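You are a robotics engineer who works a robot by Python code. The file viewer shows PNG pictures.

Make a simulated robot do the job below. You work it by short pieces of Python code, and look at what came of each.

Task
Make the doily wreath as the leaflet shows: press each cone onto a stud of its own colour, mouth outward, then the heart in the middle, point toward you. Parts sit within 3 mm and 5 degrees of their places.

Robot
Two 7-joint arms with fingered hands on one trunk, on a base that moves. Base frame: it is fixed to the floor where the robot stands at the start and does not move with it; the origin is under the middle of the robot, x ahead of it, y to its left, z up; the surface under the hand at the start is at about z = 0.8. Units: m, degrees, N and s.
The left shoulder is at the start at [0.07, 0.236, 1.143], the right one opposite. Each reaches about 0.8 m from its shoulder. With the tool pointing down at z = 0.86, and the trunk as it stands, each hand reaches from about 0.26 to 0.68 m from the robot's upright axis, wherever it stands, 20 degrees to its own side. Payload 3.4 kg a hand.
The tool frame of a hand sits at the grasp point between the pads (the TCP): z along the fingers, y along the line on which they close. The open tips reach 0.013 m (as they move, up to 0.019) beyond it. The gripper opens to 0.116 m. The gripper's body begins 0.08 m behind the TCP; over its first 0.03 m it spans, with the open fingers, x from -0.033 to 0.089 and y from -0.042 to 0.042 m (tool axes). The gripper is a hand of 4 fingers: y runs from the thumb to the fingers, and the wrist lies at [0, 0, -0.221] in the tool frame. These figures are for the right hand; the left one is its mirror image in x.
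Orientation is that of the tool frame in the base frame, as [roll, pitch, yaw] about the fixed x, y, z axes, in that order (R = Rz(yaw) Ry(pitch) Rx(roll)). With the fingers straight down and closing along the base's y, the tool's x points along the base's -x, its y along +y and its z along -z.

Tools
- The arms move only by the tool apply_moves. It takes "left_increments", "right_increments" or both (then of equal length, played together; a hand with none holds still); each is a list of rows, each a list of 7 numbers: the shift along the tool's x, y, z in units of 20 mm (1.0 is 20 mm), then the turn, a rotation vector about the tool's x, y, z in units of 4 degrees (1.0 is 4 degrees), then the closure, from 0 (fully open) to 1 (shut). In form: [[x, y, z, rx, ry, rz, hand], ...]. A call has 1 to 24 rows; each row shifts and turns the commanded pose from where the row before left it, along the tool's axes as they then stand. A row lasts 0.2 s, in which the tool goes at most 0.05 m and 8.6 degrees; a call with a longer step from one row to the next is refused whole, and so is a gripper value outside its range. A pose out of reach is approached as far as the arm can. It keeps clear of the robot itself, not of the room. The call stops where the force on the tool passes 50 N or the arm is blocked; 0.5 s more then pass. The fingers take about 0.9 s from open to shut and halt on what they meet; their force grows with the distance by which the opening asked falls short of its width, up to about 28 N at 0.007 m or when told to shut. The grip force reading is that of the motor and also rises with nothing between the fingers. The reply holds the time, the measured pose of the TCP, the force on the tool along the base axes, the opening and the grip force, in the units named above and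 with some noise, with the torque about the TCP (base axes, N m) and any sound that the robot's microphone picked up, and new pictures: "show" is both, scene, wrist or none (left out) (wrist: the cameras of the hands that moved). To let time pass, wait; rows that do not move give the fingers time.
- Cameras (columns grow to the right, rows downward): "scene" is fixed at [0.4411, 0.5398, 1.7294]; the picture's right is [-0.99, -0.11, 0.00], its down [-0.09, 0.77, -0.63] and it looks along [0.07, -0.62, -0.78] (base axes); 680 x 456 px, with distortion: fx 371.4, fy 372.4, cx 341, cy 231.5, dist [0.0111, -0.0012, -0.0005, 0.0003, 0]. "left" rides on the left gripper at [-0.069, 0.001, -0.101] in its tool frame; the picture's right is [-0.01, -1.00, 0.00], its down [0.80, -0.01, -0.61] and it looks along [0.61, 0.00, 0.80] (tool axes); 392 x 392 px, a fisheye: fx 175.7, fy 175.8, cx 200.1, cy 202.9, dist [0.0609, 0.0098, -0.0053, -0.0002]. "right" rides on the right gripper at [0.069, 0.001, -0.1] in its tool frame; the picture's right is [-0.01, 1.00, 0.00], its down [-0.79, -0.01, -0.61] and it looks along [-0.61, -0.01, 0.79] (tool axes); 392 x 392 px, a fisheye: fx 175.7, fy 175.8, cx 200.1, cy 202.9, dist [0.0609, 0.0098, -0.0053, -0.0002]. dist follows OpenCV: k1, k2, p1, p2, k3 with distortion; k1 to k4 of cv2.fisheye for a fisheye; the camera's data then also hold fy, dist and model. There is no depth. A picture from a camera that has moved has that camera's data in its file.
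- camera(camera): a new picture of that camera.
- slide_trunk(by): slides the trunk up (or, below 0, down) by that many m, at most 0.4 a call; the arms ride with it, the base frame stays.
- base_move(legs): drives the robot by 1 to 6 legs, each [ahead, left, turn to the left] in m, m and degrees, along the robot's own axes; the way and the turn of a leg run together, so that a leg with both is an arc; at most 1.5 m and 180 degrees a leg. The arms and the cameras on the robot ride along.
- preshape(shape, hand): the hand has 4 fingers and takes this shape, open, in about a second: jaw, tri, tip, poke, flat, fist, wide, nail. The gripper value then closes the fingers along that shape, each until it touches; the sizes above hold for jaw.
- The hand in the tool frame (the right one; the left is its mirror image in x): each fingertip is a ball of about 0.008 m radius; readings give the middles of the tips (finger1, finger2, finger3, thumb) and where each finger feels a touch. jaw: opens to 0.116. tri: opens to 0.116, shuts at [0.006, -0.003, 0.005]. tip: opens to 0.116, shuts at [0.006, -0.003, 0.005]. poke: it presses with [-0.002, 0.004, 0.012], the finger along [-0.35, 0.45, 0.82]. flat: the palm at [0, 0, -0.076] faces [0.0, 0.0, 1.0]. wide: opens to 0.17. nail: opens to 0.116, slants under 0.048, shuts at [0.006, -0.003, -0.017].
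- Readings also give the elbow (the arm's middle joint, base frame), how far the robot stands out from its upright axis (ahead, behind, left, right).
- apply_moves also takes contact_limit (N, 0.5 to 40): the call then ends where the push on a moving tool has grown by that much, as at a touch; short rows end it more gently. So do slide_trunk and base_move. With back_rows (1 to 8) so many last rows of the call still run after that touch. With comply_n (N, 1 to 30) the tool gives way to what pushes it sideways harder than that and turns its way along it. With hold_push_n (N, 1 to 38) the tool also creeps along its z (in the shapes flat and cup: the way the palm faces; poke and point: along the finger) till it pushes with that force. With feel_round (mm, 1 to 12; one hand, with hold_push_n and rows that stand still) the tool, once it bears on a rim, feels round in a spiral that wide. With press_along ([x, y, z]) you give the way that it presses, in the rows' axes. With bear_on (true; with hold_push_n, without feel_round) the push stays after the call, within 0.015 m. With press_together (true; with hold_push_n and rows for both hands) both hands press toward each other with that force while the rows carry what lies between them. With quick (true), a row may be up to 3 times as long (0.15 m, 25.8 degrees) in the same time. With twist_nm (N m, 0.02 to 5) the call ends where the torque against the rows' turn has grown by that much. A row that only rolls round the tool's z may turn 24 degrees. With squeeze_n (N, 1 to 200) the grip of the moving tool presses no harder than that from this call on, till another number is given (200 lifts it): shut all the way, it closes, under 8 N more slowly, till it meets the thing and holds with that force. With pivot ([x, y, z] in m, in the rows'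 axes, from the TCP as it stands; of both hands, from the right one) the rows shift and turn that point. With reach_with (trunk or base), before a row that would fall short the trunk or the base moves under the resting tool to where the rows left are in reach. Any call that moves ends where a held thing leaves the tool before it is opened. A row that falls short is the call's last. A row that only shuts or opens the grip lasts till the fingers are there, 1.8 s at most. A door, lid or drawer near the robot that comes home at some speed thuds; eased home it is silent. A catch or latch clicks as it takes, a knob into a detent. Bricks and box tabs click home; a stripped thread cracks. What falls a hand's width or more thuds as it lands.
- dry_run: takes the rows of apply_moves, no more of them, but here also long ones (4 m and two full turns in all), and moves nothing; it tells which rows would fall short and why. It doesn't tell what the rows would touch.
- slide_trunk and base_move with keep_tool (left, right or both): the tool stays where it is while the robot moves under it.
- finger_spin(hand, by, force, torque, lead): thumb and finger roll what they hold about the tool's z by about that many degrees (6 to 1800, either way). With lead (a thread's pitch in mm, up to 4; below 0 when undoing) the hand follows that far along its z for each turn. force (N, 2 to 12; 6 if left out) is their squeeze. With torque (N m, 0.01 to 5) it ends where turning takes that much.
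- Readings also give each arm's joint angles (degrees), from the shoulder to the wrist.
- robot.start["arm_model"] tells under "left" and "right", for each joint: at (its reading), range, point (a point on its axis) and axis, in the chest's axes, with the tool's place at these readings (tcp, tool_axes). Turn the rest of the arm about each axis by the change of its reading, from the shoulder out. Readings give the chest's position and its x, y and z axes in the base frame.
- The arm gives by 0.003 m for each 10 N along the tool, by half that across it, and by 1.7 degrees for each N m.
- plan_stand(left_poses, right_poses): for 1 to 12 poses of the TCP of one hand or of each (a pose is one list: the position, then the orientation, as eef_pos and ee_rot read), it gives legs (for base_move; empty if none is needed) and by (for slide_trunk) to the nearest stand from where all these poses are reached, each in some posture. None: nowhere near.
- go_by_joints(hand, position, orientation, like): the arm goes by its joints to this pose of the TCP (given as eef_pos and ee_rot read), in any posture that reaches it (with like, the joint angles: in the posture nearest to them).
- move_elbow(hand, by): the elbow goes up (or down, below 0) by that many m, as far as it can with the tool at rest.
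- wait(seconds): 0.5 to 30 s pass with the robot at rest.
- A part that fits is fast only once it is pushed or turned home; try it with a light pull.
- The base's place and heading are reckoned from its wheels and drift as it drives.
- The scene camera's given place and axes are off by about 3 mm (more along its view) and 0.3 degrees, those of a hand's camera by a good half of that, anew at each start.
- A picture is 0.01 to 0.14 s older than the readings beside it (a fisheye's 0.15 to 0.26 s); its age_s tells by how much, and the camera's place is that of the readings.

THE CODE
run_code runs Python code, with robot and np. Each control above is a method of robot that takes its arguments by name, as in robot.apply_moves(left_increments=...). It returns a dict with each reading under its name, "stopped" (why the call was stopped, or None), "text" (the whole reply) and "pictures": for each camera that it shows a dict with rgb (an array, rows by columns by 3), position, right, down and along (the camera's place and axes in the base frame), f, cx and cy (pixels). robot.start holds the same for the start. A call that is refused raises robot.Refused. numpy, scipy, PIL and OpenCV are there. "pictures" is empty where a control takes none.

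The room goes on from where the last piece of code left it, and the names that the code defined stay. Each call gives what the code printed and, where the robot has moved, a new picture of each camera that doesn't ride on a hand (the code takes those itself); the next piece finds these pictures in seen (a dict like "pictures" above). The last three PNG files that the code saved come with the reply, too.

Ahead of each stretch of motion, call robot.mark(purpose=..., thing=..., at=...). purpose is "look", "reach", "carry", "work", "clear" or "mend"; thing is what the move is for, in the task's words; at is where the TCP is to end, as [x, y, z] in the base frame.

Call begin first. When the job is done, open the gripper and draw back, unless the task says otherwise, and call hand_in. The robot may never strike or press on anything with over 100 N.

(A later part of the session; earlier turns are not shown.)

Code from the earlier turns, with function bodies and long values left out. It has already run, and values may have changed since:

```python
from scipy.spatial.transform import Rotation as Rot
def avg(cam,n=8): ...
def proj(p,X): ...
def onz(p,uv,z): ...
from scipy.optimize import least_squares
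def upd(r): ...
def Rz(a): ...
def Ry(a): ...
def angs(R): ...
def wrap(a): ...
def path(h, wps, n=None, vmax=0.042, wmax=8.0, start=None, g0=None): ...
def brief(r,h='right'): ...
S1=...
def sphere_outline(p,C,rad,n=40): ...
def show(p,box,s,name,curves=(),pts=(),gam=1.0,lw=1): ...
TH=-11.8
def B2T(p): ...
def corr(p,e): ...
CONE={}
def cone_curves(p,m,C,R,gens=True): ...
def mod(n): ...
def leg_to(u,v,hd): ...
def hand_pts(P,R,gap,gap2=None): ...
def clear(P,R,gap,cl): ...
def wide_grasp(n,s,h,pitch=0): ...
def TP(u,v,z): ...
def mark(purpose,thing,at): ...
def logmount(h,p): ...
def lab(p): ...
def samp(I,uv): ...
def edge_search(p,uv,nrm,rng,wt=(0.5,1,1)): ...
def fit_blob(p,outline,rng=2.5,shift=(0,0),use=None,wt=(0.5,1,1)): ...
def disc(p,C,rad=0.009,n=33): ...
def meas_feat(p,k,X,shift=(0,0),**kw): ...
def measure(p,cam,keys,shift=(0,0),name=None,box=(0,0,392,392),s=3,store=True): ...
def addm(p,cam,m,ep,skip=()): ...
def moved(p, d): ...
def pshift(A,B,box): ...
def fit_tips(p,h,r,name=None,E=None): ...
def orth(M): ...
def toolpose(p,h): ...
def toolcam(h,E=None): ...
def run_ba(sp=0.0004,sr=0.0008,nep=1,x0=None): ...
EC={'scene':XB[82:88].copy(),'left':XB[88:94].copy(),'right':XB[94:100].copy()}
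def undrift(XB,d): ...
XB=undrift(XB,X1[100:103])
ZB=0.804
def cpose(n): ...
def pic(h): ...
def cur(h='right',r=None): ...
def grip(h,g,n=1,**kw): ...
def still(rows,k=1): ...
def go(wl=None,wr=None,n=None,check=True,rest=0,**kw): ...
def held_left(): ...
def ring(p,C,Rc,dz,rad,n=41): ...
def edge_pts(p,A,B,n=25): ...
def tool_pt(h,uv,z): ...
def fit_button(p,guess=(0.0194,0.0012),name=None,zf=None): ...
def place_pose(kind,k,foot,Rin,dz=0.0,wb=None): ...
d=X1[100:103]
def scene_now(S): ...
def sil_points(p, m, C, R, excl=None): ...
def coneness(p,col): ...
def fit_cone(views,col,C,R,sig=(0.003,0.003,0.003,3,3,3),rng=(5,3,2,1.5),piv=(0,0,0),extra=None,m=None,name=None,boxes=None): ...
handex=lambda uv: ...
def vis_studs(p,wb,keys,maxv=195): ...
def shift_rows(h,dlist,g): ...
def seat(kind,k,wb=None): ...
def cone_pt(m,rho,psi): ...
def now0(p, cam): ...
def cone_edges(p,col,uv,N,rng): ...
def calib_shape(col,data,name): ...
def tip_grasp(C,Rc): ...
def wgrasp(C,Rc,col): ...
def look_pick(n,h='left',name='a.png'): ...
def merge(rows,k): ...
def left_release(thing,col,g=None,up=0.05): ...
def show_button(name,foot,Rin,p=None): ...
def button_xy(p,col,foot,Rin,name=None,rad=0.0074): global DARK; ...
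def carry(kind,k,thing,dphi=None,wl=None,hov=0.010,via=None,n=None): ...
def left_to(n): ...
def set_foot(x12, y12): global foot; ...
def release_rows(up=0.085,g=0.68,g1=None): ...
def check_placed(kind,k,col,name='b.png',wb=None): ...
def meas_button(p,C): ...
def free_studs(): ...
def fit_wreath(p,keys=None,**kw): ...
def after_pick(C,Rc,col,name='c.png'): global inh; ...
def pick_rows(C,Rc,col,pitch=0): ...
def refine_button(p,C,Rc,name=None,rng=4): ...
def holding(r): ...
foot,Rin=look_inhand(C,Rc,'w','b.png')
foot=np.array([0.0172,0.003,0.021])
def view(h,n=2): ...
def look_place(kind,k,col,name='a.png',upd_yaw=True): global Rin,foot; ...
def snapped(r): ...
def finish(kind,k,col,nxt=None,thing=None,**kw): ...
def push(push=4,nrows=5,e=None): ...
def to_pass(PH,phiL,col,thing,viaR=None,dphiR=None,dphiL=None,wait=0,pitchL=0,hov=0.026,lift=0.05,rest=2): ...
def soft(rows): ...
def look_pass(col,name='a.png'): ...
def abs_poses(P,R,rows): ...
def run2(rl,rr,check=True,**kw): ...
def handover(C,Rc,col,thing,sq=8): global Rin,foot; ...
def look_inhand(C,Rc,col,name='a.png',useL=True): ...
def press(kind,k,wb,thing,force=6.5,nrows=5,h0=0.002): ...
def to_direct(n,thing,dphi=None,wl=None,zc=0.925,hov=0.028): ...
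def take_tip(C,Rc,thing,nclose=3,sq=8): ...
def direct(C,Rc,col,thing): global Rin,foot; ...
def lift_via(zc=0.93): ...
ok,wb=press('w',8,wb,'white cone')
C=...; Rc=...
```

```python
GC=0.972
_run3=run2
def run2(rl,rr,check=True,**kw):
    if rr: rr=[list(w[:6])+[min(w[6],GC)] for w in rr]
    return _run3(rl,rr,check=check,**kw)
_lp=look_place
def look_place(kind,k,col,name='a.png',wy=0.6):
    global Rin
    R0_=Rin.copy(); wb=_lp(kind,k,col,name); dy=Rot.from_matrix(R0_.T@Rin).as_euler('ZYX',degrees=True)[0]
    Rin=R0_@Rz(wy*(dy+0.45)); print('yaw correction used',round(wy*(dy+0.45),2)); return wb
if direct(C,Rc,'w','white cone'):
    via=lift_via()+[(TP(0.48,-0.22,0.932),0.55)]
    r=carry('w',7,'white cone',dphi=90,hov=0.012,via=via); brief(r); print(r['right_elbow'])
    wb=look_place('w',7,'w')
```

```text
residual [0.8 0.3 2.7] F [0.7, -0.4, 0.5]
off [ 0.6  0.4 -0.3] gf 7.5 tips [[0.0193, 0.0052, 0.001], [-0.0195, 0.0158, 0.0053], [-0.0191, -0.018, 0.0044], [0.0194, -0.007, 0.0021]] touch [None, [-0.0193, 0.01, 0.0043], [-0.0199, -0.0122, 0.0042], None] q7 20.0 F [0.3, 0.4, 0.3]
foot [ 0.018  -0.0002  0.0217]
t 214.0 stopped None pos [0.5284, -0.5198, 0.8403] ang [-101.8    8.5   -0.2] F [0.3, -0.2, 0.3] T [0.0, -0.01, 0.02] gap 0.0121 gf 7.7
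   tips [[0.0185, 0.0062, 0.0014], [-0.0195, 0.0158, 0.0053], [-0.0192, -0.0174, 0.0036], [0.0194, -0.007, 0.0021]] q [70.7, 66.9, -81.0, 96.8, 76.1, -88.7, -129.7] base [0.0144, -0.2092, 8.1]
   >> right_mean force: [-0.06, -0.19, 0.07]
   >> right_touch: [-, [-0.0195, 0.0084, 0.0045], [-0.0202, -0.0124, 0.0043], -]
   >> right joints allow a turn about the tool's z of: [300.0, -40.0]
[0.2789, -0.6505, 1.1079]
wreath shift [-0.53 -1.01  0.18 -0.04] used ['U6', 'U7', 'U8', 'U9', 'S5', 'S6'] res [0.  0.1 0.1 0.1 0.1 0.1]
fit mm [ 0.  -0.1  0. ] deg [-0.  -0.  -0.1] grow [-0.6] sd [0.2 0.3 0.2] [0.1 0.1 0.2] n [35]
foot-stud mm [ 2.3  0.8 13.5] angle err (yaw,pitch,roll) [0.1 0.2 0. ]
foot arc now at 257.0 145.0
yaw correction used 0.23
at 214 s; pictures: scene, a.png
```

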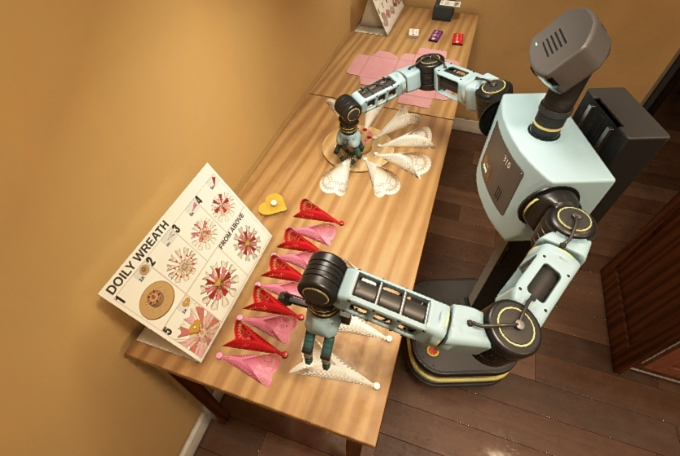

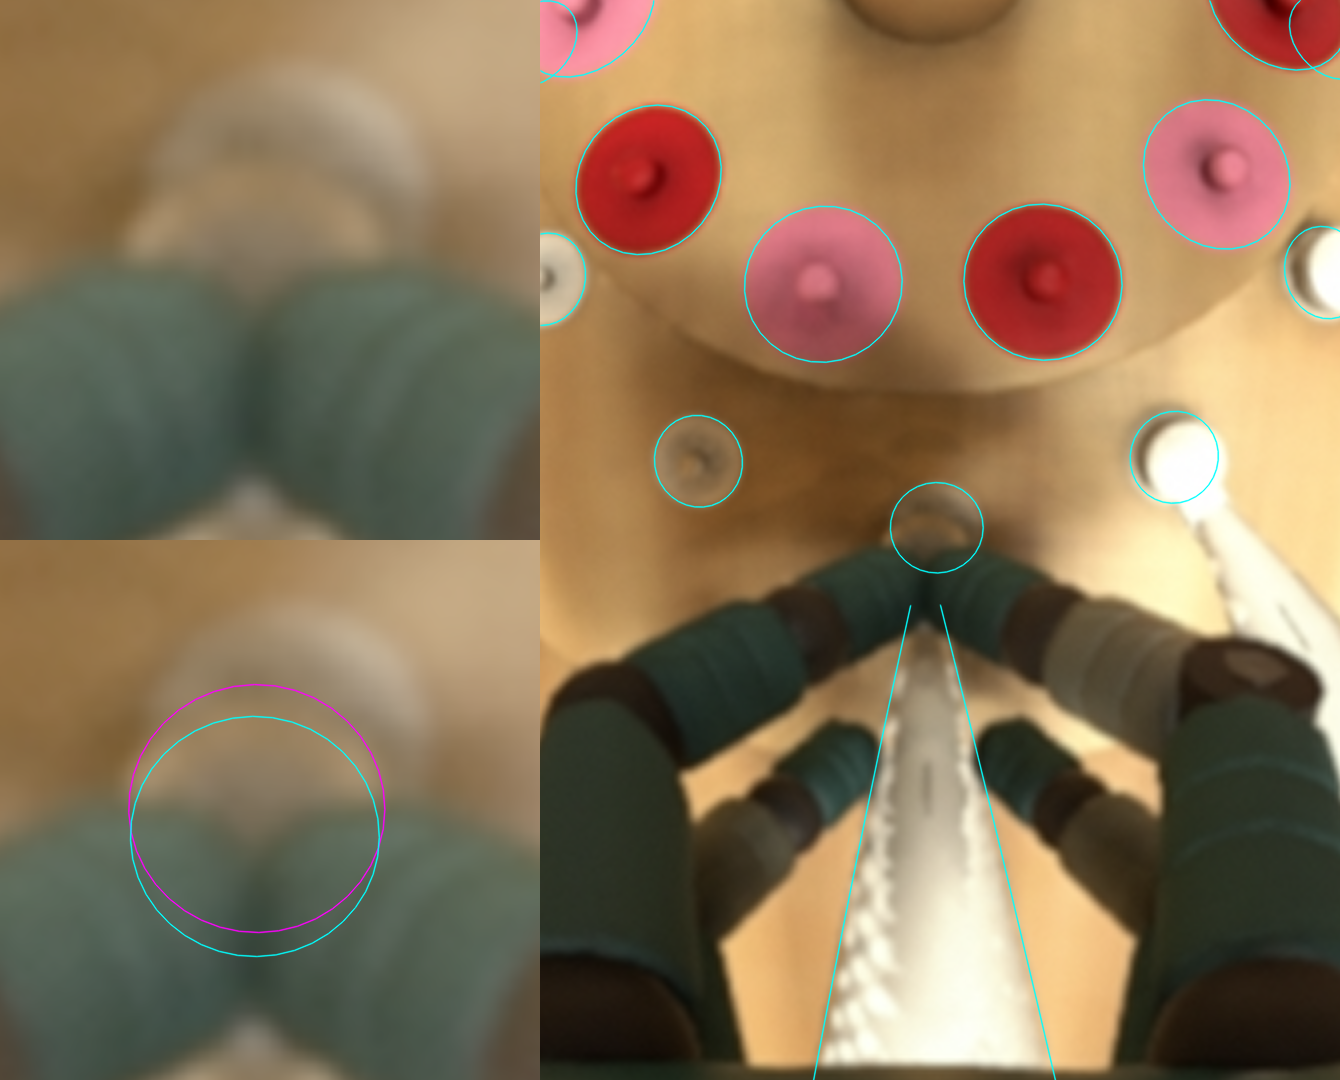

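```python
set_foot(258,161)
ok,wb=press('w',7,wb,'white cone')
if ok:
    finish('w',7,'w',None,'white cone')
    C,Rc=to_direct('w5','white cone',dphi=-90)
```

```text
foot [ 0.0169 -0.0001  0.0217]
wreath shift [-0.05 -0.06 -1.57  0.04] used ['U6', 'U7', 'U8', 'U9', 'S5', 'S6'] res [0.1 0.1 0.1 0.  0.1 0.1]
before press: stud-foot [ 0.4 -1.2 -3.6] F [0.3, -0.7, 2.0]
** heard: snap
['right_contact_force: [-0.1, -3.1, 2.6]', 'right_mean force: [0.26, -1.06, 3.01]', 'right_touch: [-, [-0.02, 0.0103, 0.0039], [-0.0196, -0.0119, 0.004], -]', 'heard: snap']
t 221.1 elbows [0.2643, -0.6629, 1.124] [0.203, 0.2605, 1.1481] q7 -131.2 -89.8
wreath shift [0.58 0.39 2.8  0.02] used ['U0', 'U1', 'U4', 'U5', 'U6', 'U7', 'U8', 'U9', 'S4', 'S5', 'S6'] res [0.1 0.3 0.  0.1 0.2 0.1 0.2 0.1 0.3 0.1 0.1]
button off seat mm (radial, side) [ 0.5 -0.1]
fit mm [ 0.8 -0.2  0.2] deg [ 0.5 -1.3 -0.1] grow [0.] sd [0.4 0.3 0.3] [0.4 0.3 0.2] n [134]
fit mm [-1.5  1.2 -0. ] deg [ 0.   0.  -0.2] grow [0.2] sd [1.5 0.3 0.5] [0.3 0.3 0.2] n [55]
button shift px [0.2 1.3 0.2] e 0.09 mm [1.1 0.1 0.2]
vs map [-0.3  1.3 -0. ] q [72.3, -15.4, -85.6, 65.7, 78.0, -89.2, 10.3] [0.3465, -0.2976, 1.0735]
at 226 s; pictures: scene, b.png, a.png, c.png
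```

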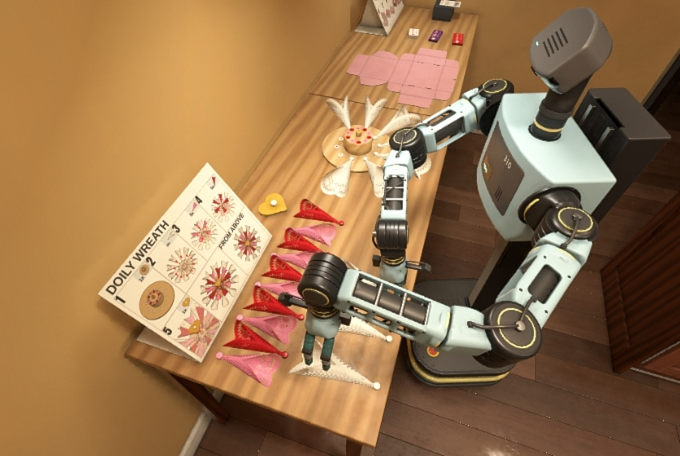

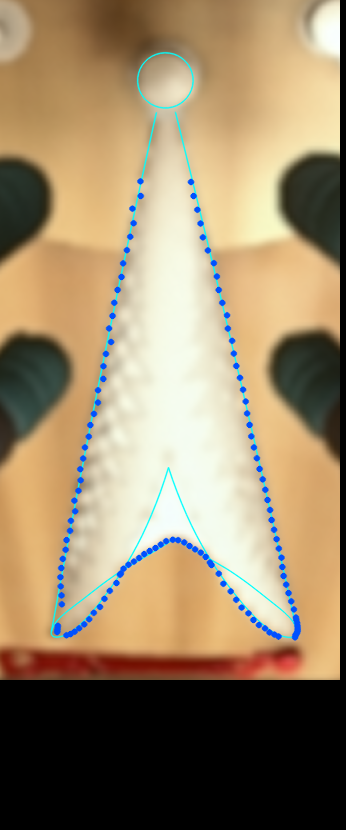

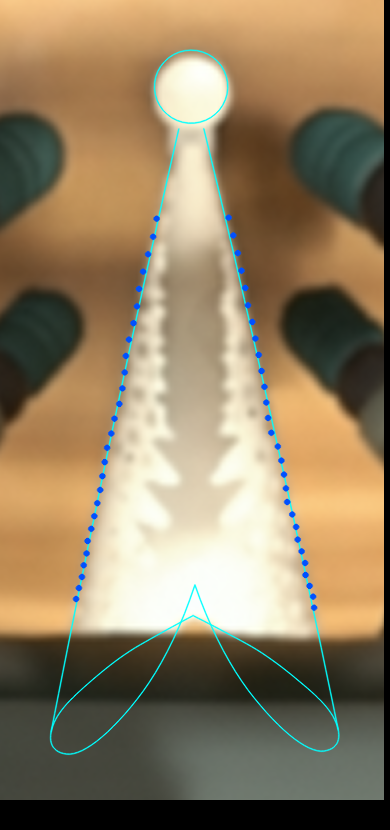

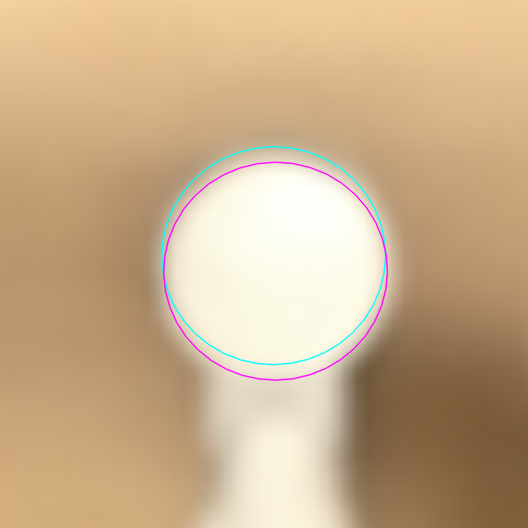

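```python
if direct(C,Rc,'w','white cone'):
    via=lift_via()+[(TP(0.50,-0.16,0.932),0.5)]
    r=carry('w',6,'white cone',dphi=54,hov=0.012,via=via); brief(r); print(r['right_elbow'])
    wb=look_place('w',6,'w')
```

```text
residual [ 1.6 -0.9  0.7] F [0.0, -0.2, 0.6]
off [ 0.1  0.5 -1.3] gf 7.9 tips [[0.0189, 0.0071, 0.0009], [-0.0186, 0.0156, 0.0036], [-0.0192, -0.017, 0.0046], [0.0191, -0.0067, 0.0017]] touch [None, [-0.0206, 0.0106, 0.0035], [-0.0203, -0.0109, 0.0034], None] q7 8.5 F [-0.3, -1.0, 0.1]
foot [0.018  0.0002 0.0228]
t 243.2 stopped None pos [0.5817, -0.551, 0.8404] ang [-138.4    8.7    0. ] F [0.3, 0.3, 0.0] T [-0.02, 0.01, -0.04] gap 0.0116 gf 8.7
   tips [[0.0189, 0.0071, 0.0009], [-0.0186, 0.0156, 0.0036], [-0.0192, -0.017, 0.0046], [0.0191, -0.0067, 0.0017]] q [72.8, 56.6, -79.4, 71.4, 79.4, -91.4, -109.1] base [0.0144, -0.2092, 8.1]
   >> right_mean force: [-0.27, -0.02, -0.18]
   >> right_touch: [-, [-0.0202, 0.0104, 0.0045], [-0.0203, -0.0116, 0.0035], -]
   >> right joints allow a turn about the tool's z of: [280.0, -60.0]
[0.3161, -0.6185, 1.1011]
wreath shift [-0.27  0.6   0.09  0.04] used ['U5', 'U6', 'U7', 'U8', 'S4', 'S5'] res [0.  0.1 0.  0.1 0.1 0.1]
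fit mm [ 0.  -0.2  0. ] deg [-0.  -0.   0.5] grow [-0.2] sd [0.2 0.3 0.2] [0.1 0.1 0.2] n [33]
foot-stud mm [ 1.3 -0.1 12.6] angle err (yaw,pitch,roll) [ 0.4  0.3 -0. ]
foot arc now at 263.0 139.0
yaw correction used 0.58
at 243 s; pictures: scene, a.png
```

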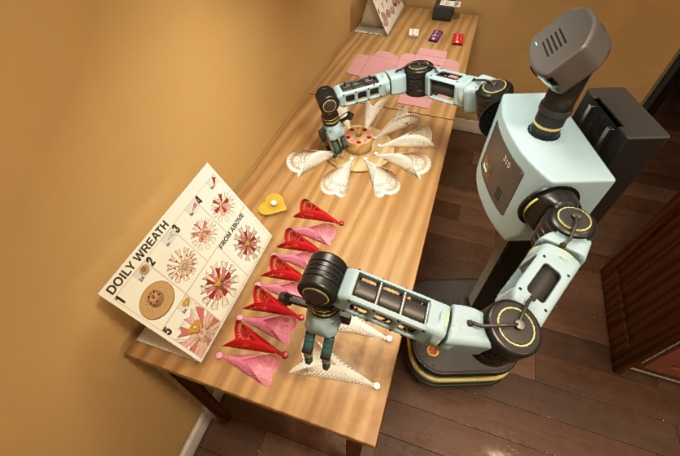

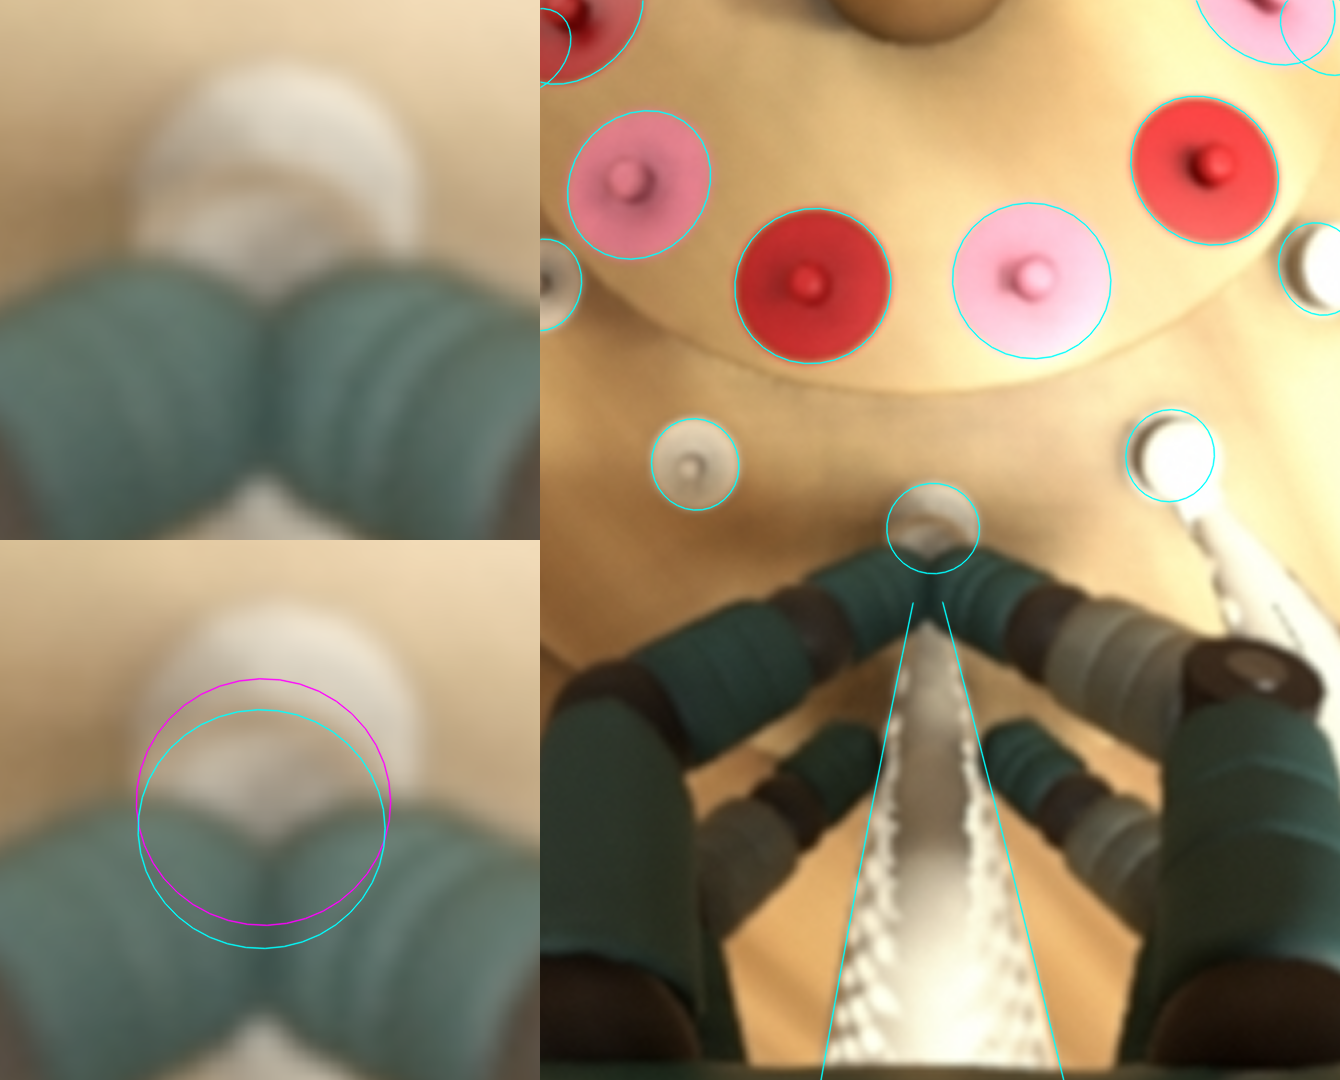

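```python
set_foot(262,163)
ok,wb=press('w',6,wb,'white cone')
if ok:
    finish('w',6,'w',None,'white cone',up=0.095)
pS=scene_now(S1)
for uv in((201.5,362),(272,235.5)): print('leaflet bottom',B2T(onz(pS,uv,0.8)[0]).round(3))
for uv in((98.5,293.5),(207.5,162.5)): print('top',[B2T(onz(pS,uv,z)[0]).round(3) for z in(1.0,1.05,1.1)])
print(leg_to(0.18,-0.15,0),B2T([*XB[74:76],0]))
```

```text
foot [0.0164 0.0001 0.0228]
wreath shift [-1.12 -0.51 -1.37 -0.05] used ['U5', 'U6', 'U7', 'U8', 'S4'] res [0.  0.2 0.  0.1 0.2]
before press: stud-foot [ 0.8  0.  -3.4] F [0.0, -0.1, 1.1]
** heard: snap
STOPPED stopped in row 5 (right hand): the held thing left the tool; the commanded pose is now the measured one
['right_contact_force: [-0.6, 0.4, 2.2]', 'right_mean force: [0.55, -0.14, 2.22]', 'right_touch: [-, [-0.0197, 0.0103, 0.0038], [-0.0197, -0.0117, 0.0037], -]', 'heard: snap']
t 250.5 elbows [0.2996, -0.6379, 1.1236] [0.2083, 0.2626, 1.1492] q7 -108.4 -89.8
wreath shift [ 2.57 -0.86  4.24  0.07] used ['U0', 'U3', 'U4', 'U5', 'U6', 'U7', 'U8', 'U9', 'S4', 'S5'] res [0.1 0.1 0.1 0.2 0.1 0.1 0.1 0.2 0.2 0.2]
button off seat mm (radial, side) [0.7 0.1]
fit mm [0.7 0.1 0.2] deg [ 1.3 -0.8  0.4] grow [0.5] sd [0.4 0.3 0.3] [0.4 0.2 0.2] n [143]
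leaflet bottom [0.756 0.418 0.8  ]
leaflet bottom [ 0.757 -0.003  0.8  ]
top [array([0.96 , 0.399, 1.   ]), array([0.916, 0.414, 1.05 ]), array([0.872, 0.43 , 1.1  ])]
top [array([ 0.959, -0.06 ,  1.   ]), array([ 0.916, -0.013,  1.05 ]), array([0.872, 0.034, 1.1  ])]
[0.13088508330453497, 0.029930492819472052, -19.900000000000006] [ 0.62141397 -0.5035384   0.        ]
at 251 s; pictures: scene, b.png
```

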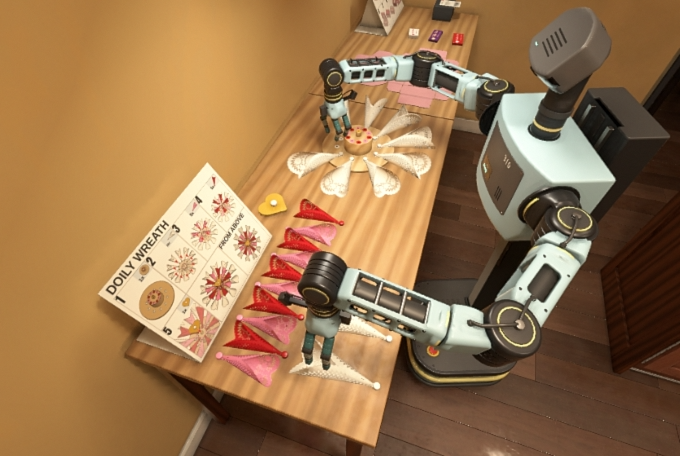

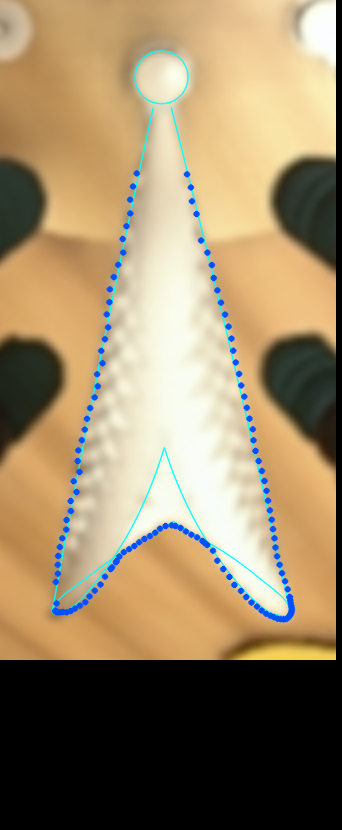

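```python
import inspect
names=[k for k,v in globals().items() if callable(v) and getattr(v,'__module__',None) in (None,'__main__',__name__) and not k.startswith('_')]
S=avg('scene',6); show(S,(0,0,680,456),2,'a.png')
```

```text
at 251 s; pictures: a.png
```

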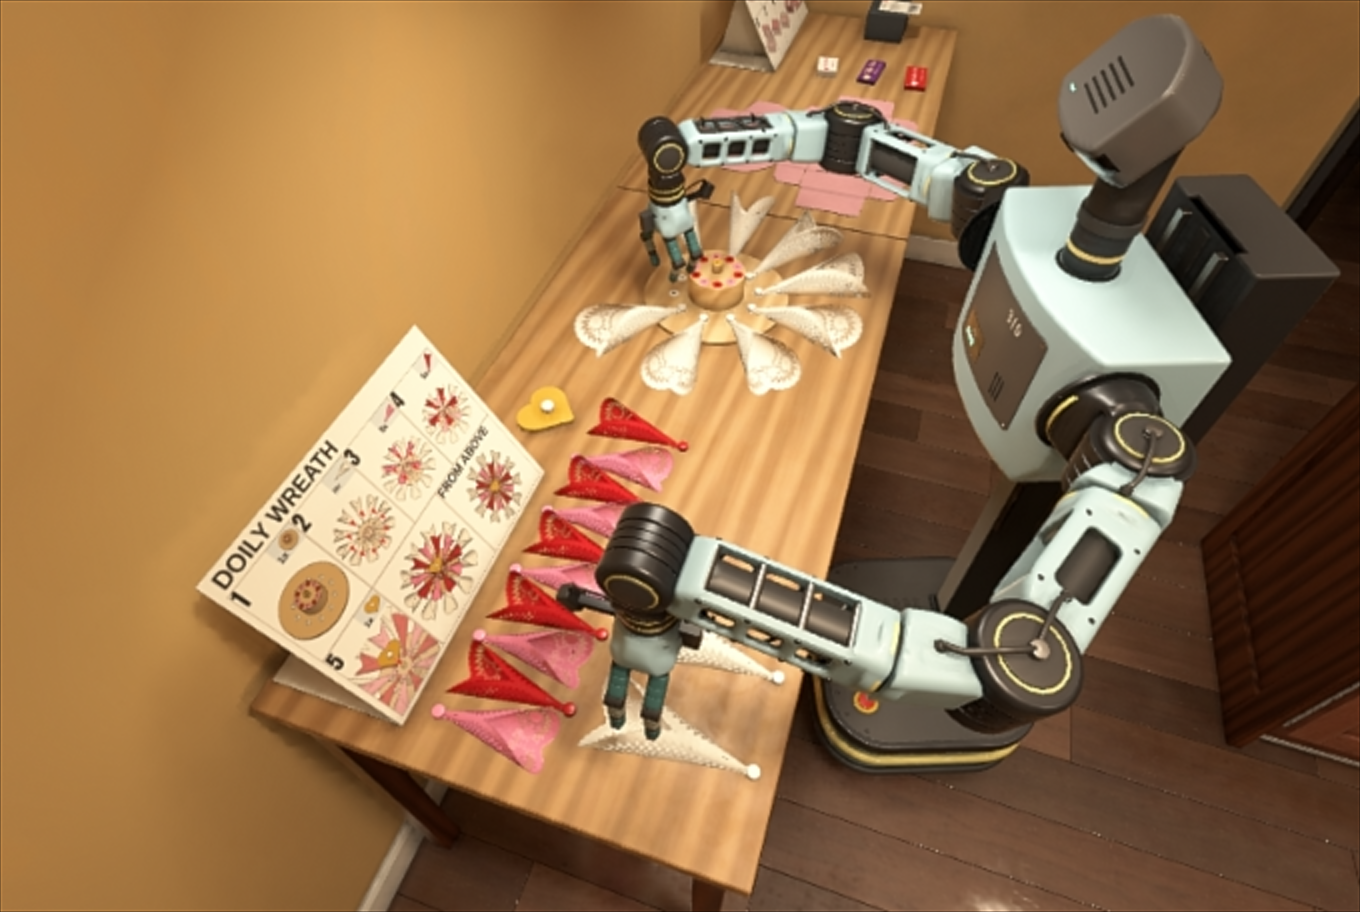

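```python
A_R=avg('right',6); A_L=avg('left',6); A_S=avg('scene',6)
wbA=fit_wreath(corr(A_R,EC['right']),maxv=190,name='a.png')
leg=leg_to(0.18,-0.15,0); print(leg)
mark('reach','white cone',wgrasp(*cpose('w7'),'w')[0])
r=upd(robot.base_move(legs=[leg],keep_tool='both')); print(r['text'])
B_R=avg('right',6); B_L=avg('left',6); B_S=avg('scene',6)
wbB=fit_wreath(corr(B_R,EC['right']),maxv=190,name='b.png',rng0=9)
print(wbA.round(4),wbB.round(4))
show(B_L,(0,0,392,392),3,'c.png',[c for n in('w7','w9','r3','r4','r5','p4','p5') for c in cone_curves(corr(B_L,EC['left']),mod(n),*cpose(n))])
```

```text
wreath shift [ 1.19 -0.76  2.99  0.07] used ['U0', 'U3', 'U4', 'U5', 'U6', 'U7', 'U8', 'U9', 'S4', 'S5'] res [0.1 0.1 0.  0.2 0.1 0.  0.1 0.2 0.2 0.2]
[0.13088508330453497, 0.029930492819472052, -19.900000000000006]
time: 254.2
left_eef_pos: [0.4994, 0.2349, 0.9919]
left_ee_rot: [-179.8, 0.1, 168.9]
left_contact_force: [0.2, -0.3, -0.2]
left_ft_torque: [0.02, 0.01, 0.03]
left_finger_gap: 0.0986
left_grip_force: 0.1
left_shape: jaw
left_fingertips: [[-0.0186, 0.0576, 0.0052], [0.019, 0.0588, 0.0039], [0.0188, -0.0561, 0.0051], [-0.0191, -0.0568, 0.005]]
left_joint angles: [88.5, 118.1, -76.3, 125.3, -82.1, 99.4, -82.0]
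left_elbow: [0.2035, 0.3067, 1.159]
right_eef_pos: [0.5818, -0.5467, 0.9213]
right_ee_rot: [-179.9, -4.2, -137.6]
right_contact_force: [0.6, 0.4, -1.1]
right_ft_torque: [0.01, 0.01, 0.01]
right_finger_gap: 0.0366
right_grip_force: 0.0
right_shape: tip
right_fingertips: [[0.0189, 0.0279, 0.0046], [-0.0191, 0.027, 0.0051], [-0.0188, -0.0271, 0.0043], [0.019, -0.0282, 0.0048]]
right_joint angles: [78.7, 52.0, -76.2, 93.2, 82.2, -99.1, -103.6]
right_elbow: [0.3129, -0.656, 1.123]
trunk travel left (down, up): [-0.657, 0.283]
robot x, y, heading: [0.1419, -0.1814, -11.1]
stands out: [0.569, 0.263, 0.554, 0.504]
chest position: [0.1449, -0.1818, 1.1497]
chest axes: [[0.9813, -0.1926, -0.0019], [0.1926, 0.9813, -0.0005], [0.002, 0.0001, 1.0]]
wreath shift [ 0.19  2.21 -1.18  0.42] used ['U0', 'U3', 'U4', 'U5', 'U6', 'U7', 'U8', 'U9', 'S4', 'S5'] res [0.1 0.2 0.1 0.1 0.1 0.1 0.  0.1 0.1 0.1]
[  0.5065  -0.6207 168.0629   0.0827   0.8108   0.0425   0.8641   0.8835] [  0.5055  -0.6178 168.4166   0.0827   0.8066   0.0425   0.8599   0.8793]
at 254 s; pictures: scene, a.png, b.png, c.png
```

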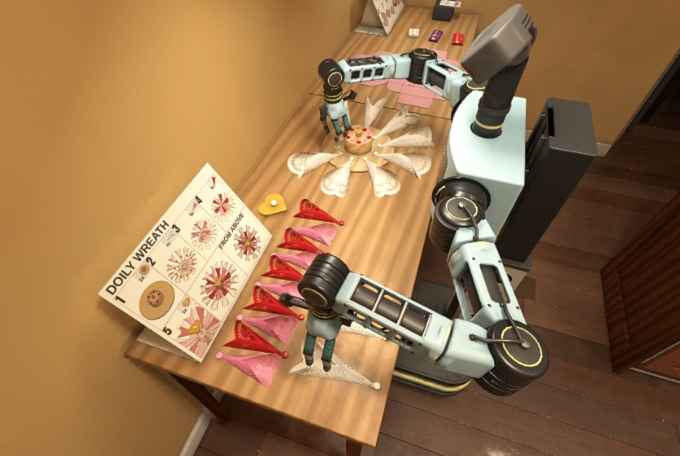

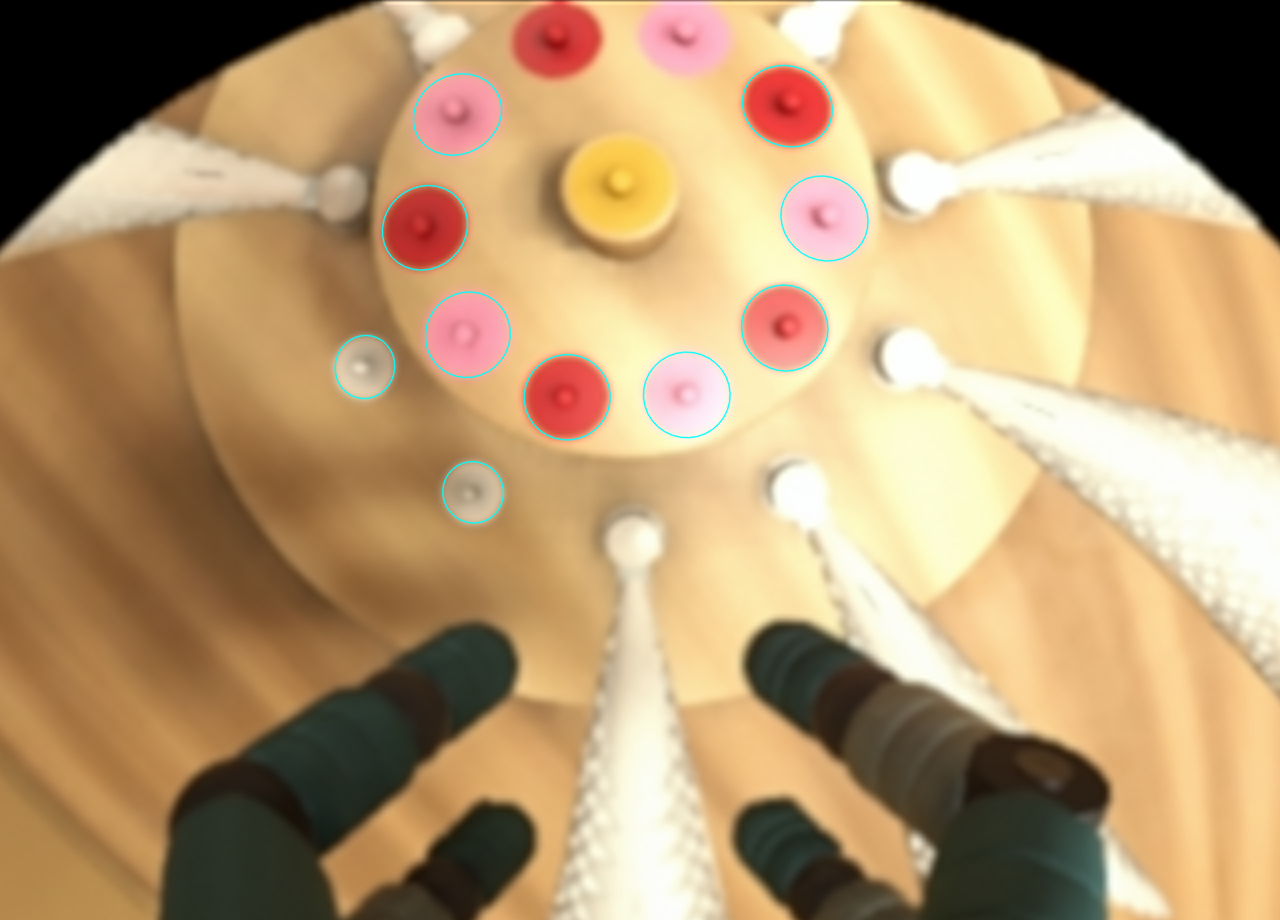

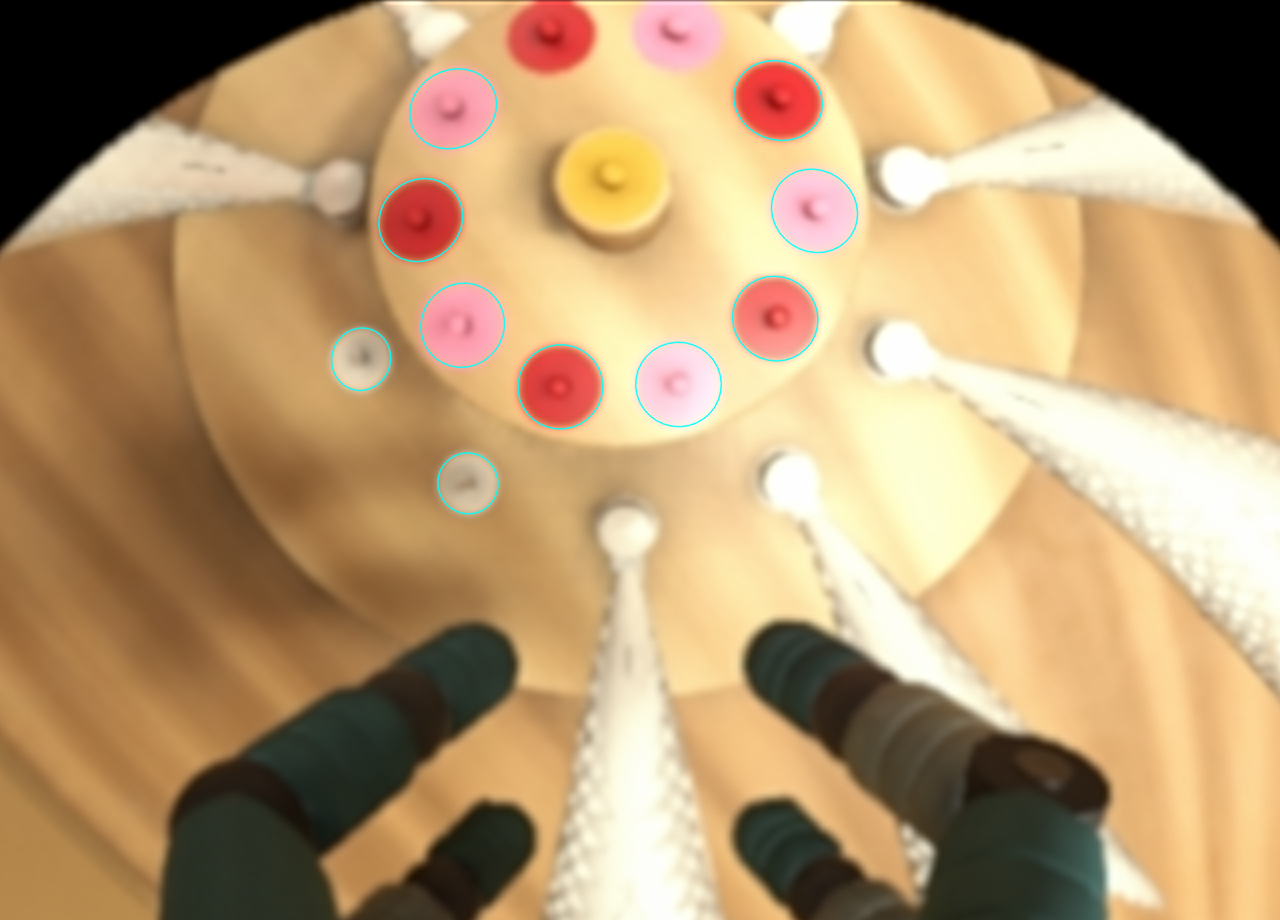

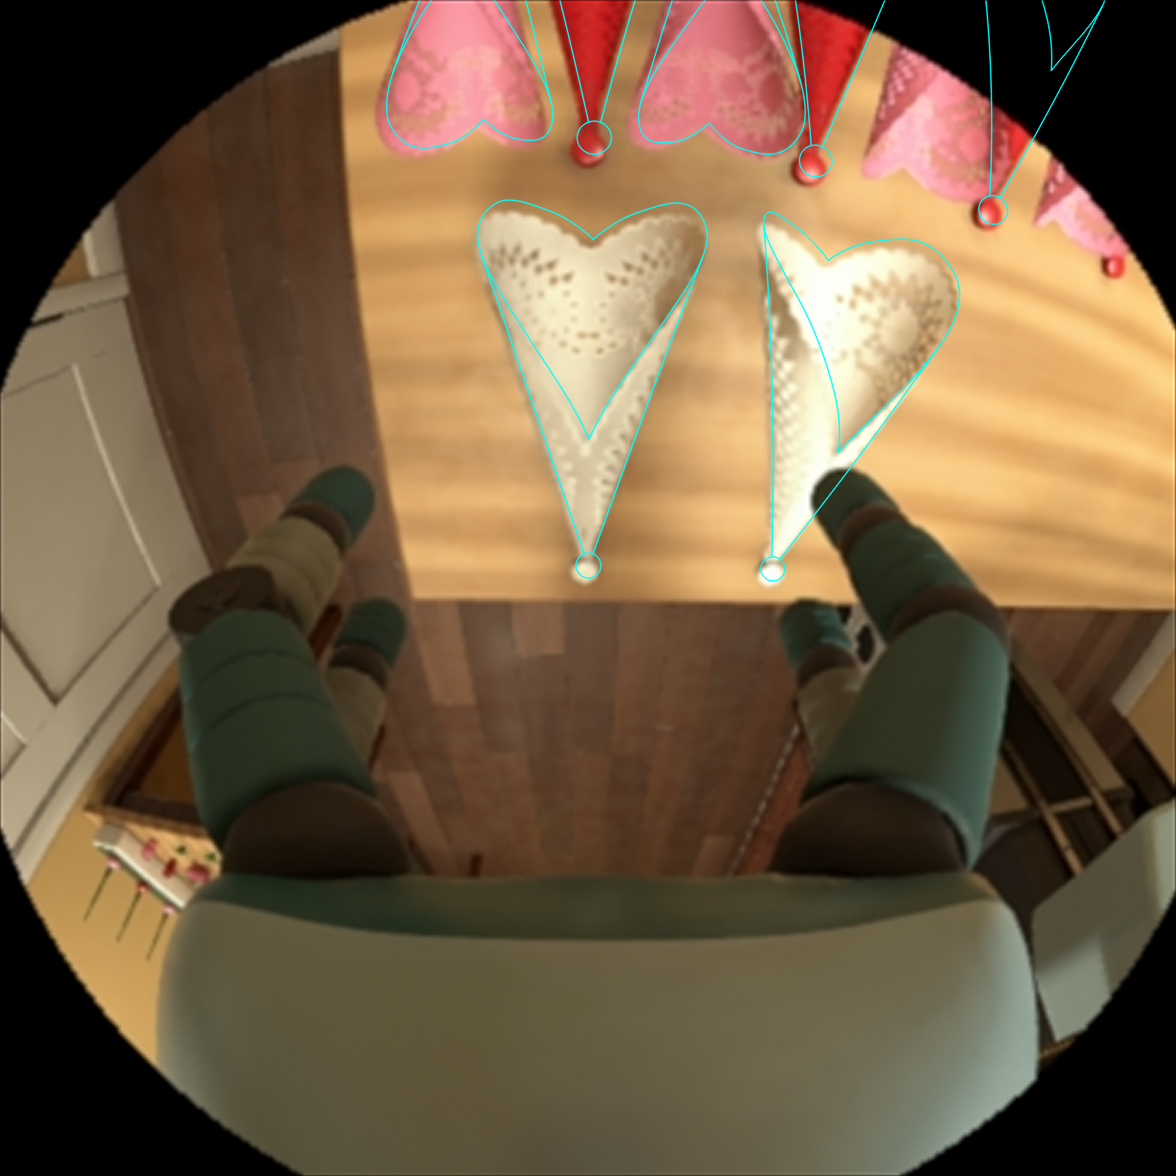

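```python
def btn(p,C,rng=6):
    o=sphere_outline(p,C,0.008); x,e=fit_blob(p,o,rng=rng,use=None); return onz(p,proj(p,C)[0]+x[:2],C[2])[0],x,e
pa,pb=corr(A_L,EC['left']),corr(B_L,EC['left']); src=[];dst=[]
for n in('w7','w9','r2','r3','r4','r5'):
    C=cpose(n)[0]; a=btn(pa,C); b=btn(pb,C); print(n,((a[0]-C)*1e3).round(1),((b[0]-C)*1e3).round(1),a[1].round(1),b[1].round(1))
    if n in('w7','w9','r3','r4'): src.append(C[:2]); dst.append(b[0][:2])
for n in('w7','w9'):
    for p in(pa,pb): fit_cone([(p,handex)],'w',*cpose(n),sig=(0.004,0.004,0.0005,0.3,0.3,2))
src+= [XB[74:76]]*3; dst+=[wbB[:2]]*3; src=np.array(src); dst=np.array(dst); c0=np.array([0,-0.2])
def f(x): return (((src-c0)@Rz(x[2])[:2,:2].T+c0+x[:2]*1e-3-dst)*1e3).ravel()
s=least_squares(f,[0,0,0]); print(s.x,s.fun.round(1))
```

```text
w7 [ 0.1 -0.2  0. ] [-4.5  1.6  0. ] [ 0.1 -0.1 -0.4] [-0.8  2.  -0.3]
w9 [1.6 1.  0. ] [-4.5  3.1  0. ] [-0.7 -0.6 -0.2] [-1.1  2.2 -0.3]
r2 [-0.5  0.8  0. ] [0.8 0.2 0. ] [-0.3  0.2 -0. ] [-0.  -0.4  2.1]
r3 [-3.  -4.8  0. ] [-5.5  1.7  0. ] [ 2.3  1.9 -2.8] [-0.8  3.2 -1.3]
r4 [0.1 0.1 0. ] [-4.5  4.   0. ] [-0.1 -0.   0.4] [-2.2  3.   0.4]
r5 [-0.1 -0.4  0. ] [-5.4  3.6  0. ] [ 0.3 -0.   0.3] [-1.8  4.1  0.3]
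fit mm [ 0.2 -0.2 -0.1] deg [ 0.  -0.  -0.1] grow [-0.3] sd [0.2 0.5 0.5] [0.3 0.3 0.2] n [138]
fit mm [-4.8  0.7 -0. ] deg [-0.  -0.1  0.4] grow [-0.2] sd [0.2 0.5 0.5] [0.3 0.3 0.2] n [139]
fit mm [1.4 0.4 0.1] deg [ 0.1 -0.2 -0.5] grow [-0.2] sd [0.2 0.4 0.5] [0.3 0.3 0.1] n [141]
fit mm [-4.8  1.6  0.2] deg [ 0.1 -0.2 -0.1] grow [-0.] sd [0.2 0.4 0.5] [0.3 0.3 0.1] n [140]
[-2.5788111  -0.55878862  0.34779481] [-0.1  0.  -0.9 -1.3  1.7  1.3  0.  -0.9 -0.2  0.3 -0.2  0.3 -0.2  0.3]
at 254 s; pictures: none, as the robot has not moved
```

```python
def apply_drift(x):
    global d
    c0=np.array([0,-0.2]); R2_=Rz(x[2])[:2,:2]
    for n in CONE: CONE[n]=np.r_[R2_@(CONE[n][:2]-c0)+c0+np.array(x[:2])*1e-3,CONE[n][2]+x[2]]
    XB[74:76]=R2_@(XB[74:76]-c0)+c0+np.array(x[:2])*1e-3; XB[76]+=x[2]
    d2=d[2]-x[2]; d=np.r_[d[:2]-Rz(d2)[:2,:2]@np.array(x[:2])*1e-3,d2]
d_A=d.copy(); apply_drift(s.x); print(XB[74:82].round(4),d)
Pg,Rg,g=wgrasp(*cpose('w7'),'w'); mark('reach','white cone',Pg)
wl=left_to('w7'); rl=soft(path('left',wl)[0]); print(len(rl))
r=run2(still(rl,2),None); brief(r,'left')
C,Rc=look_pick('w7')
```

```text
[  0.5053  -0.6175 168.3422   0.0827   0.8078   0.0425   0.8611   0.8805] [ 0.001807   -0.0015989  -0.19834946]
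6
t 255.9 stopped None pos [0.5203, 0.1101, 0.904] ang [168.5   0.1   0. ] F [-0.1, 0.0, -0.6] T [0.0, 0.03, -0.03] gap 0.0986 gf 0.1
   tips [[-0.0186, 0.0576, 0.0052], [0.019, 0.0588, 0.0039], [0.0188, -0.0561, 0.0051], [-0.0191, -0.0568, 0.005]] q [76.5, 101.1, -80.6, 136.1, -91.0, 85.5, -55.1] base [0.1418, -0.1814, -11.1]
   >> right_mean force: [0.21, -0.08, 0.11]
   >> left joints allow a turn about the tool's z of: [110.0, -220.0]
fit mm [ 1.2 -0.9  0.4] deg [-0.  -0.2  0. ] grow [-0.5] sd [0.3 0.3 0.8] [0.3 0.2 0.1] n [140]
at 256 s; pictures: scene, a.png
```

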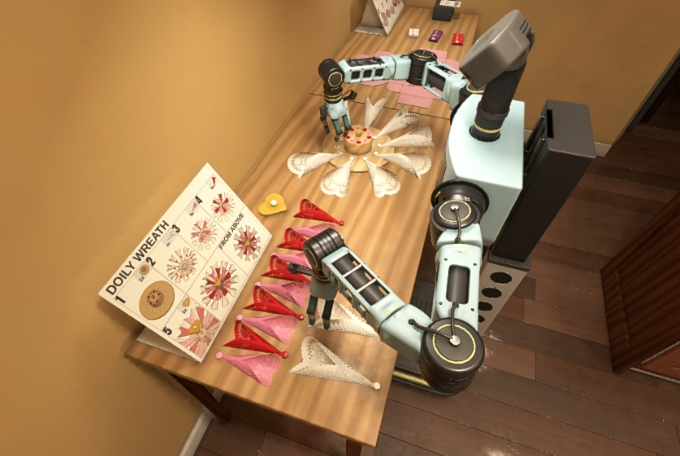

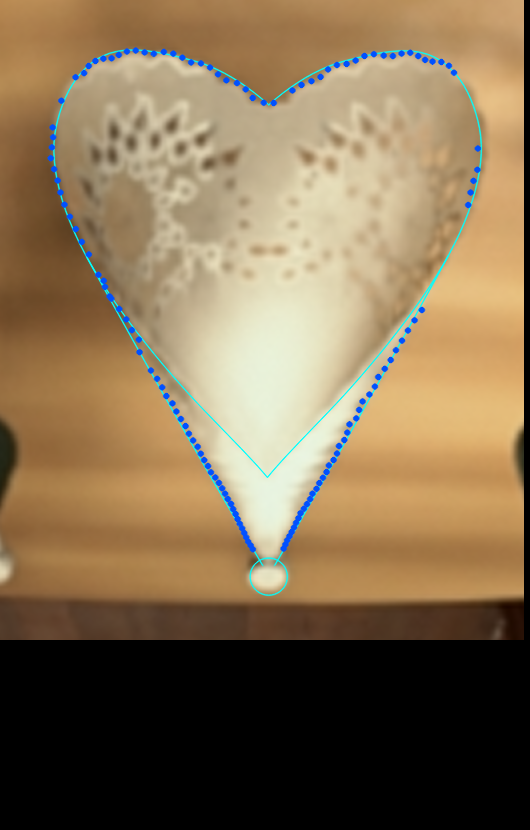

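```python
rl,Pg=pick_rows(C,Rc,'w'); mark('reach','white cone',Pg)
r=run2(rl,None,squeeze_n=5); after_pick(C,Rc,'w')
assert r['left_grip_force']>2 and r['left_finger_gap']>0.04
PH=TP(0.66,-0.10,0.944)
r=to_pass(PH,TH+225,'w','white cone'); print(r['time'],r['left_joint angles'],r['right_joint angles'],r['left_elbow'],r['right_elbow'])
C,C2,Rc=look_pass('w')
```

```text
fit mm [  1.4 -10.8   0.1] deg [-0.1 -0.   4. ] grow [-0.4] sd [0.3 0.4 0.7] [0.5 0.2 0.1] n [129]
in left [ 0.1652 -0.0123  0.0441] gf 4.9 [[-0.0201, 0.0487, 0.0017], [0.0171, 0.0369, 0.0039], [0.0182, -0.0399, 0.0039], [-0.02, -0.0458, -0.0011]]
263.1 [86.0, 20.6, -82.3, 88.4, -94.2, 96.5, 21.2] [85.3, 27.8, -83.2, 108.3, 91.3, -102.0, -57.4] [0.5327, 0.0531, 1.1358] [0.3966, -0.5741, 1.1318]
fit mm [0.7 0.1 0.1] deg [ 0.8  0.1 -0.3] grow [-0.3] sd [0.4 0.2 0.6] [0.6 0.3 0.1] n [126]
button shift px [ 1.3 -0.6  0.3] e 0.11 mm [-0.5  1.1 -0.1]
cone angles [36.3 -0.5  1. ]
at 263 s; pictures: scene, c.png, a.png, b.png
```

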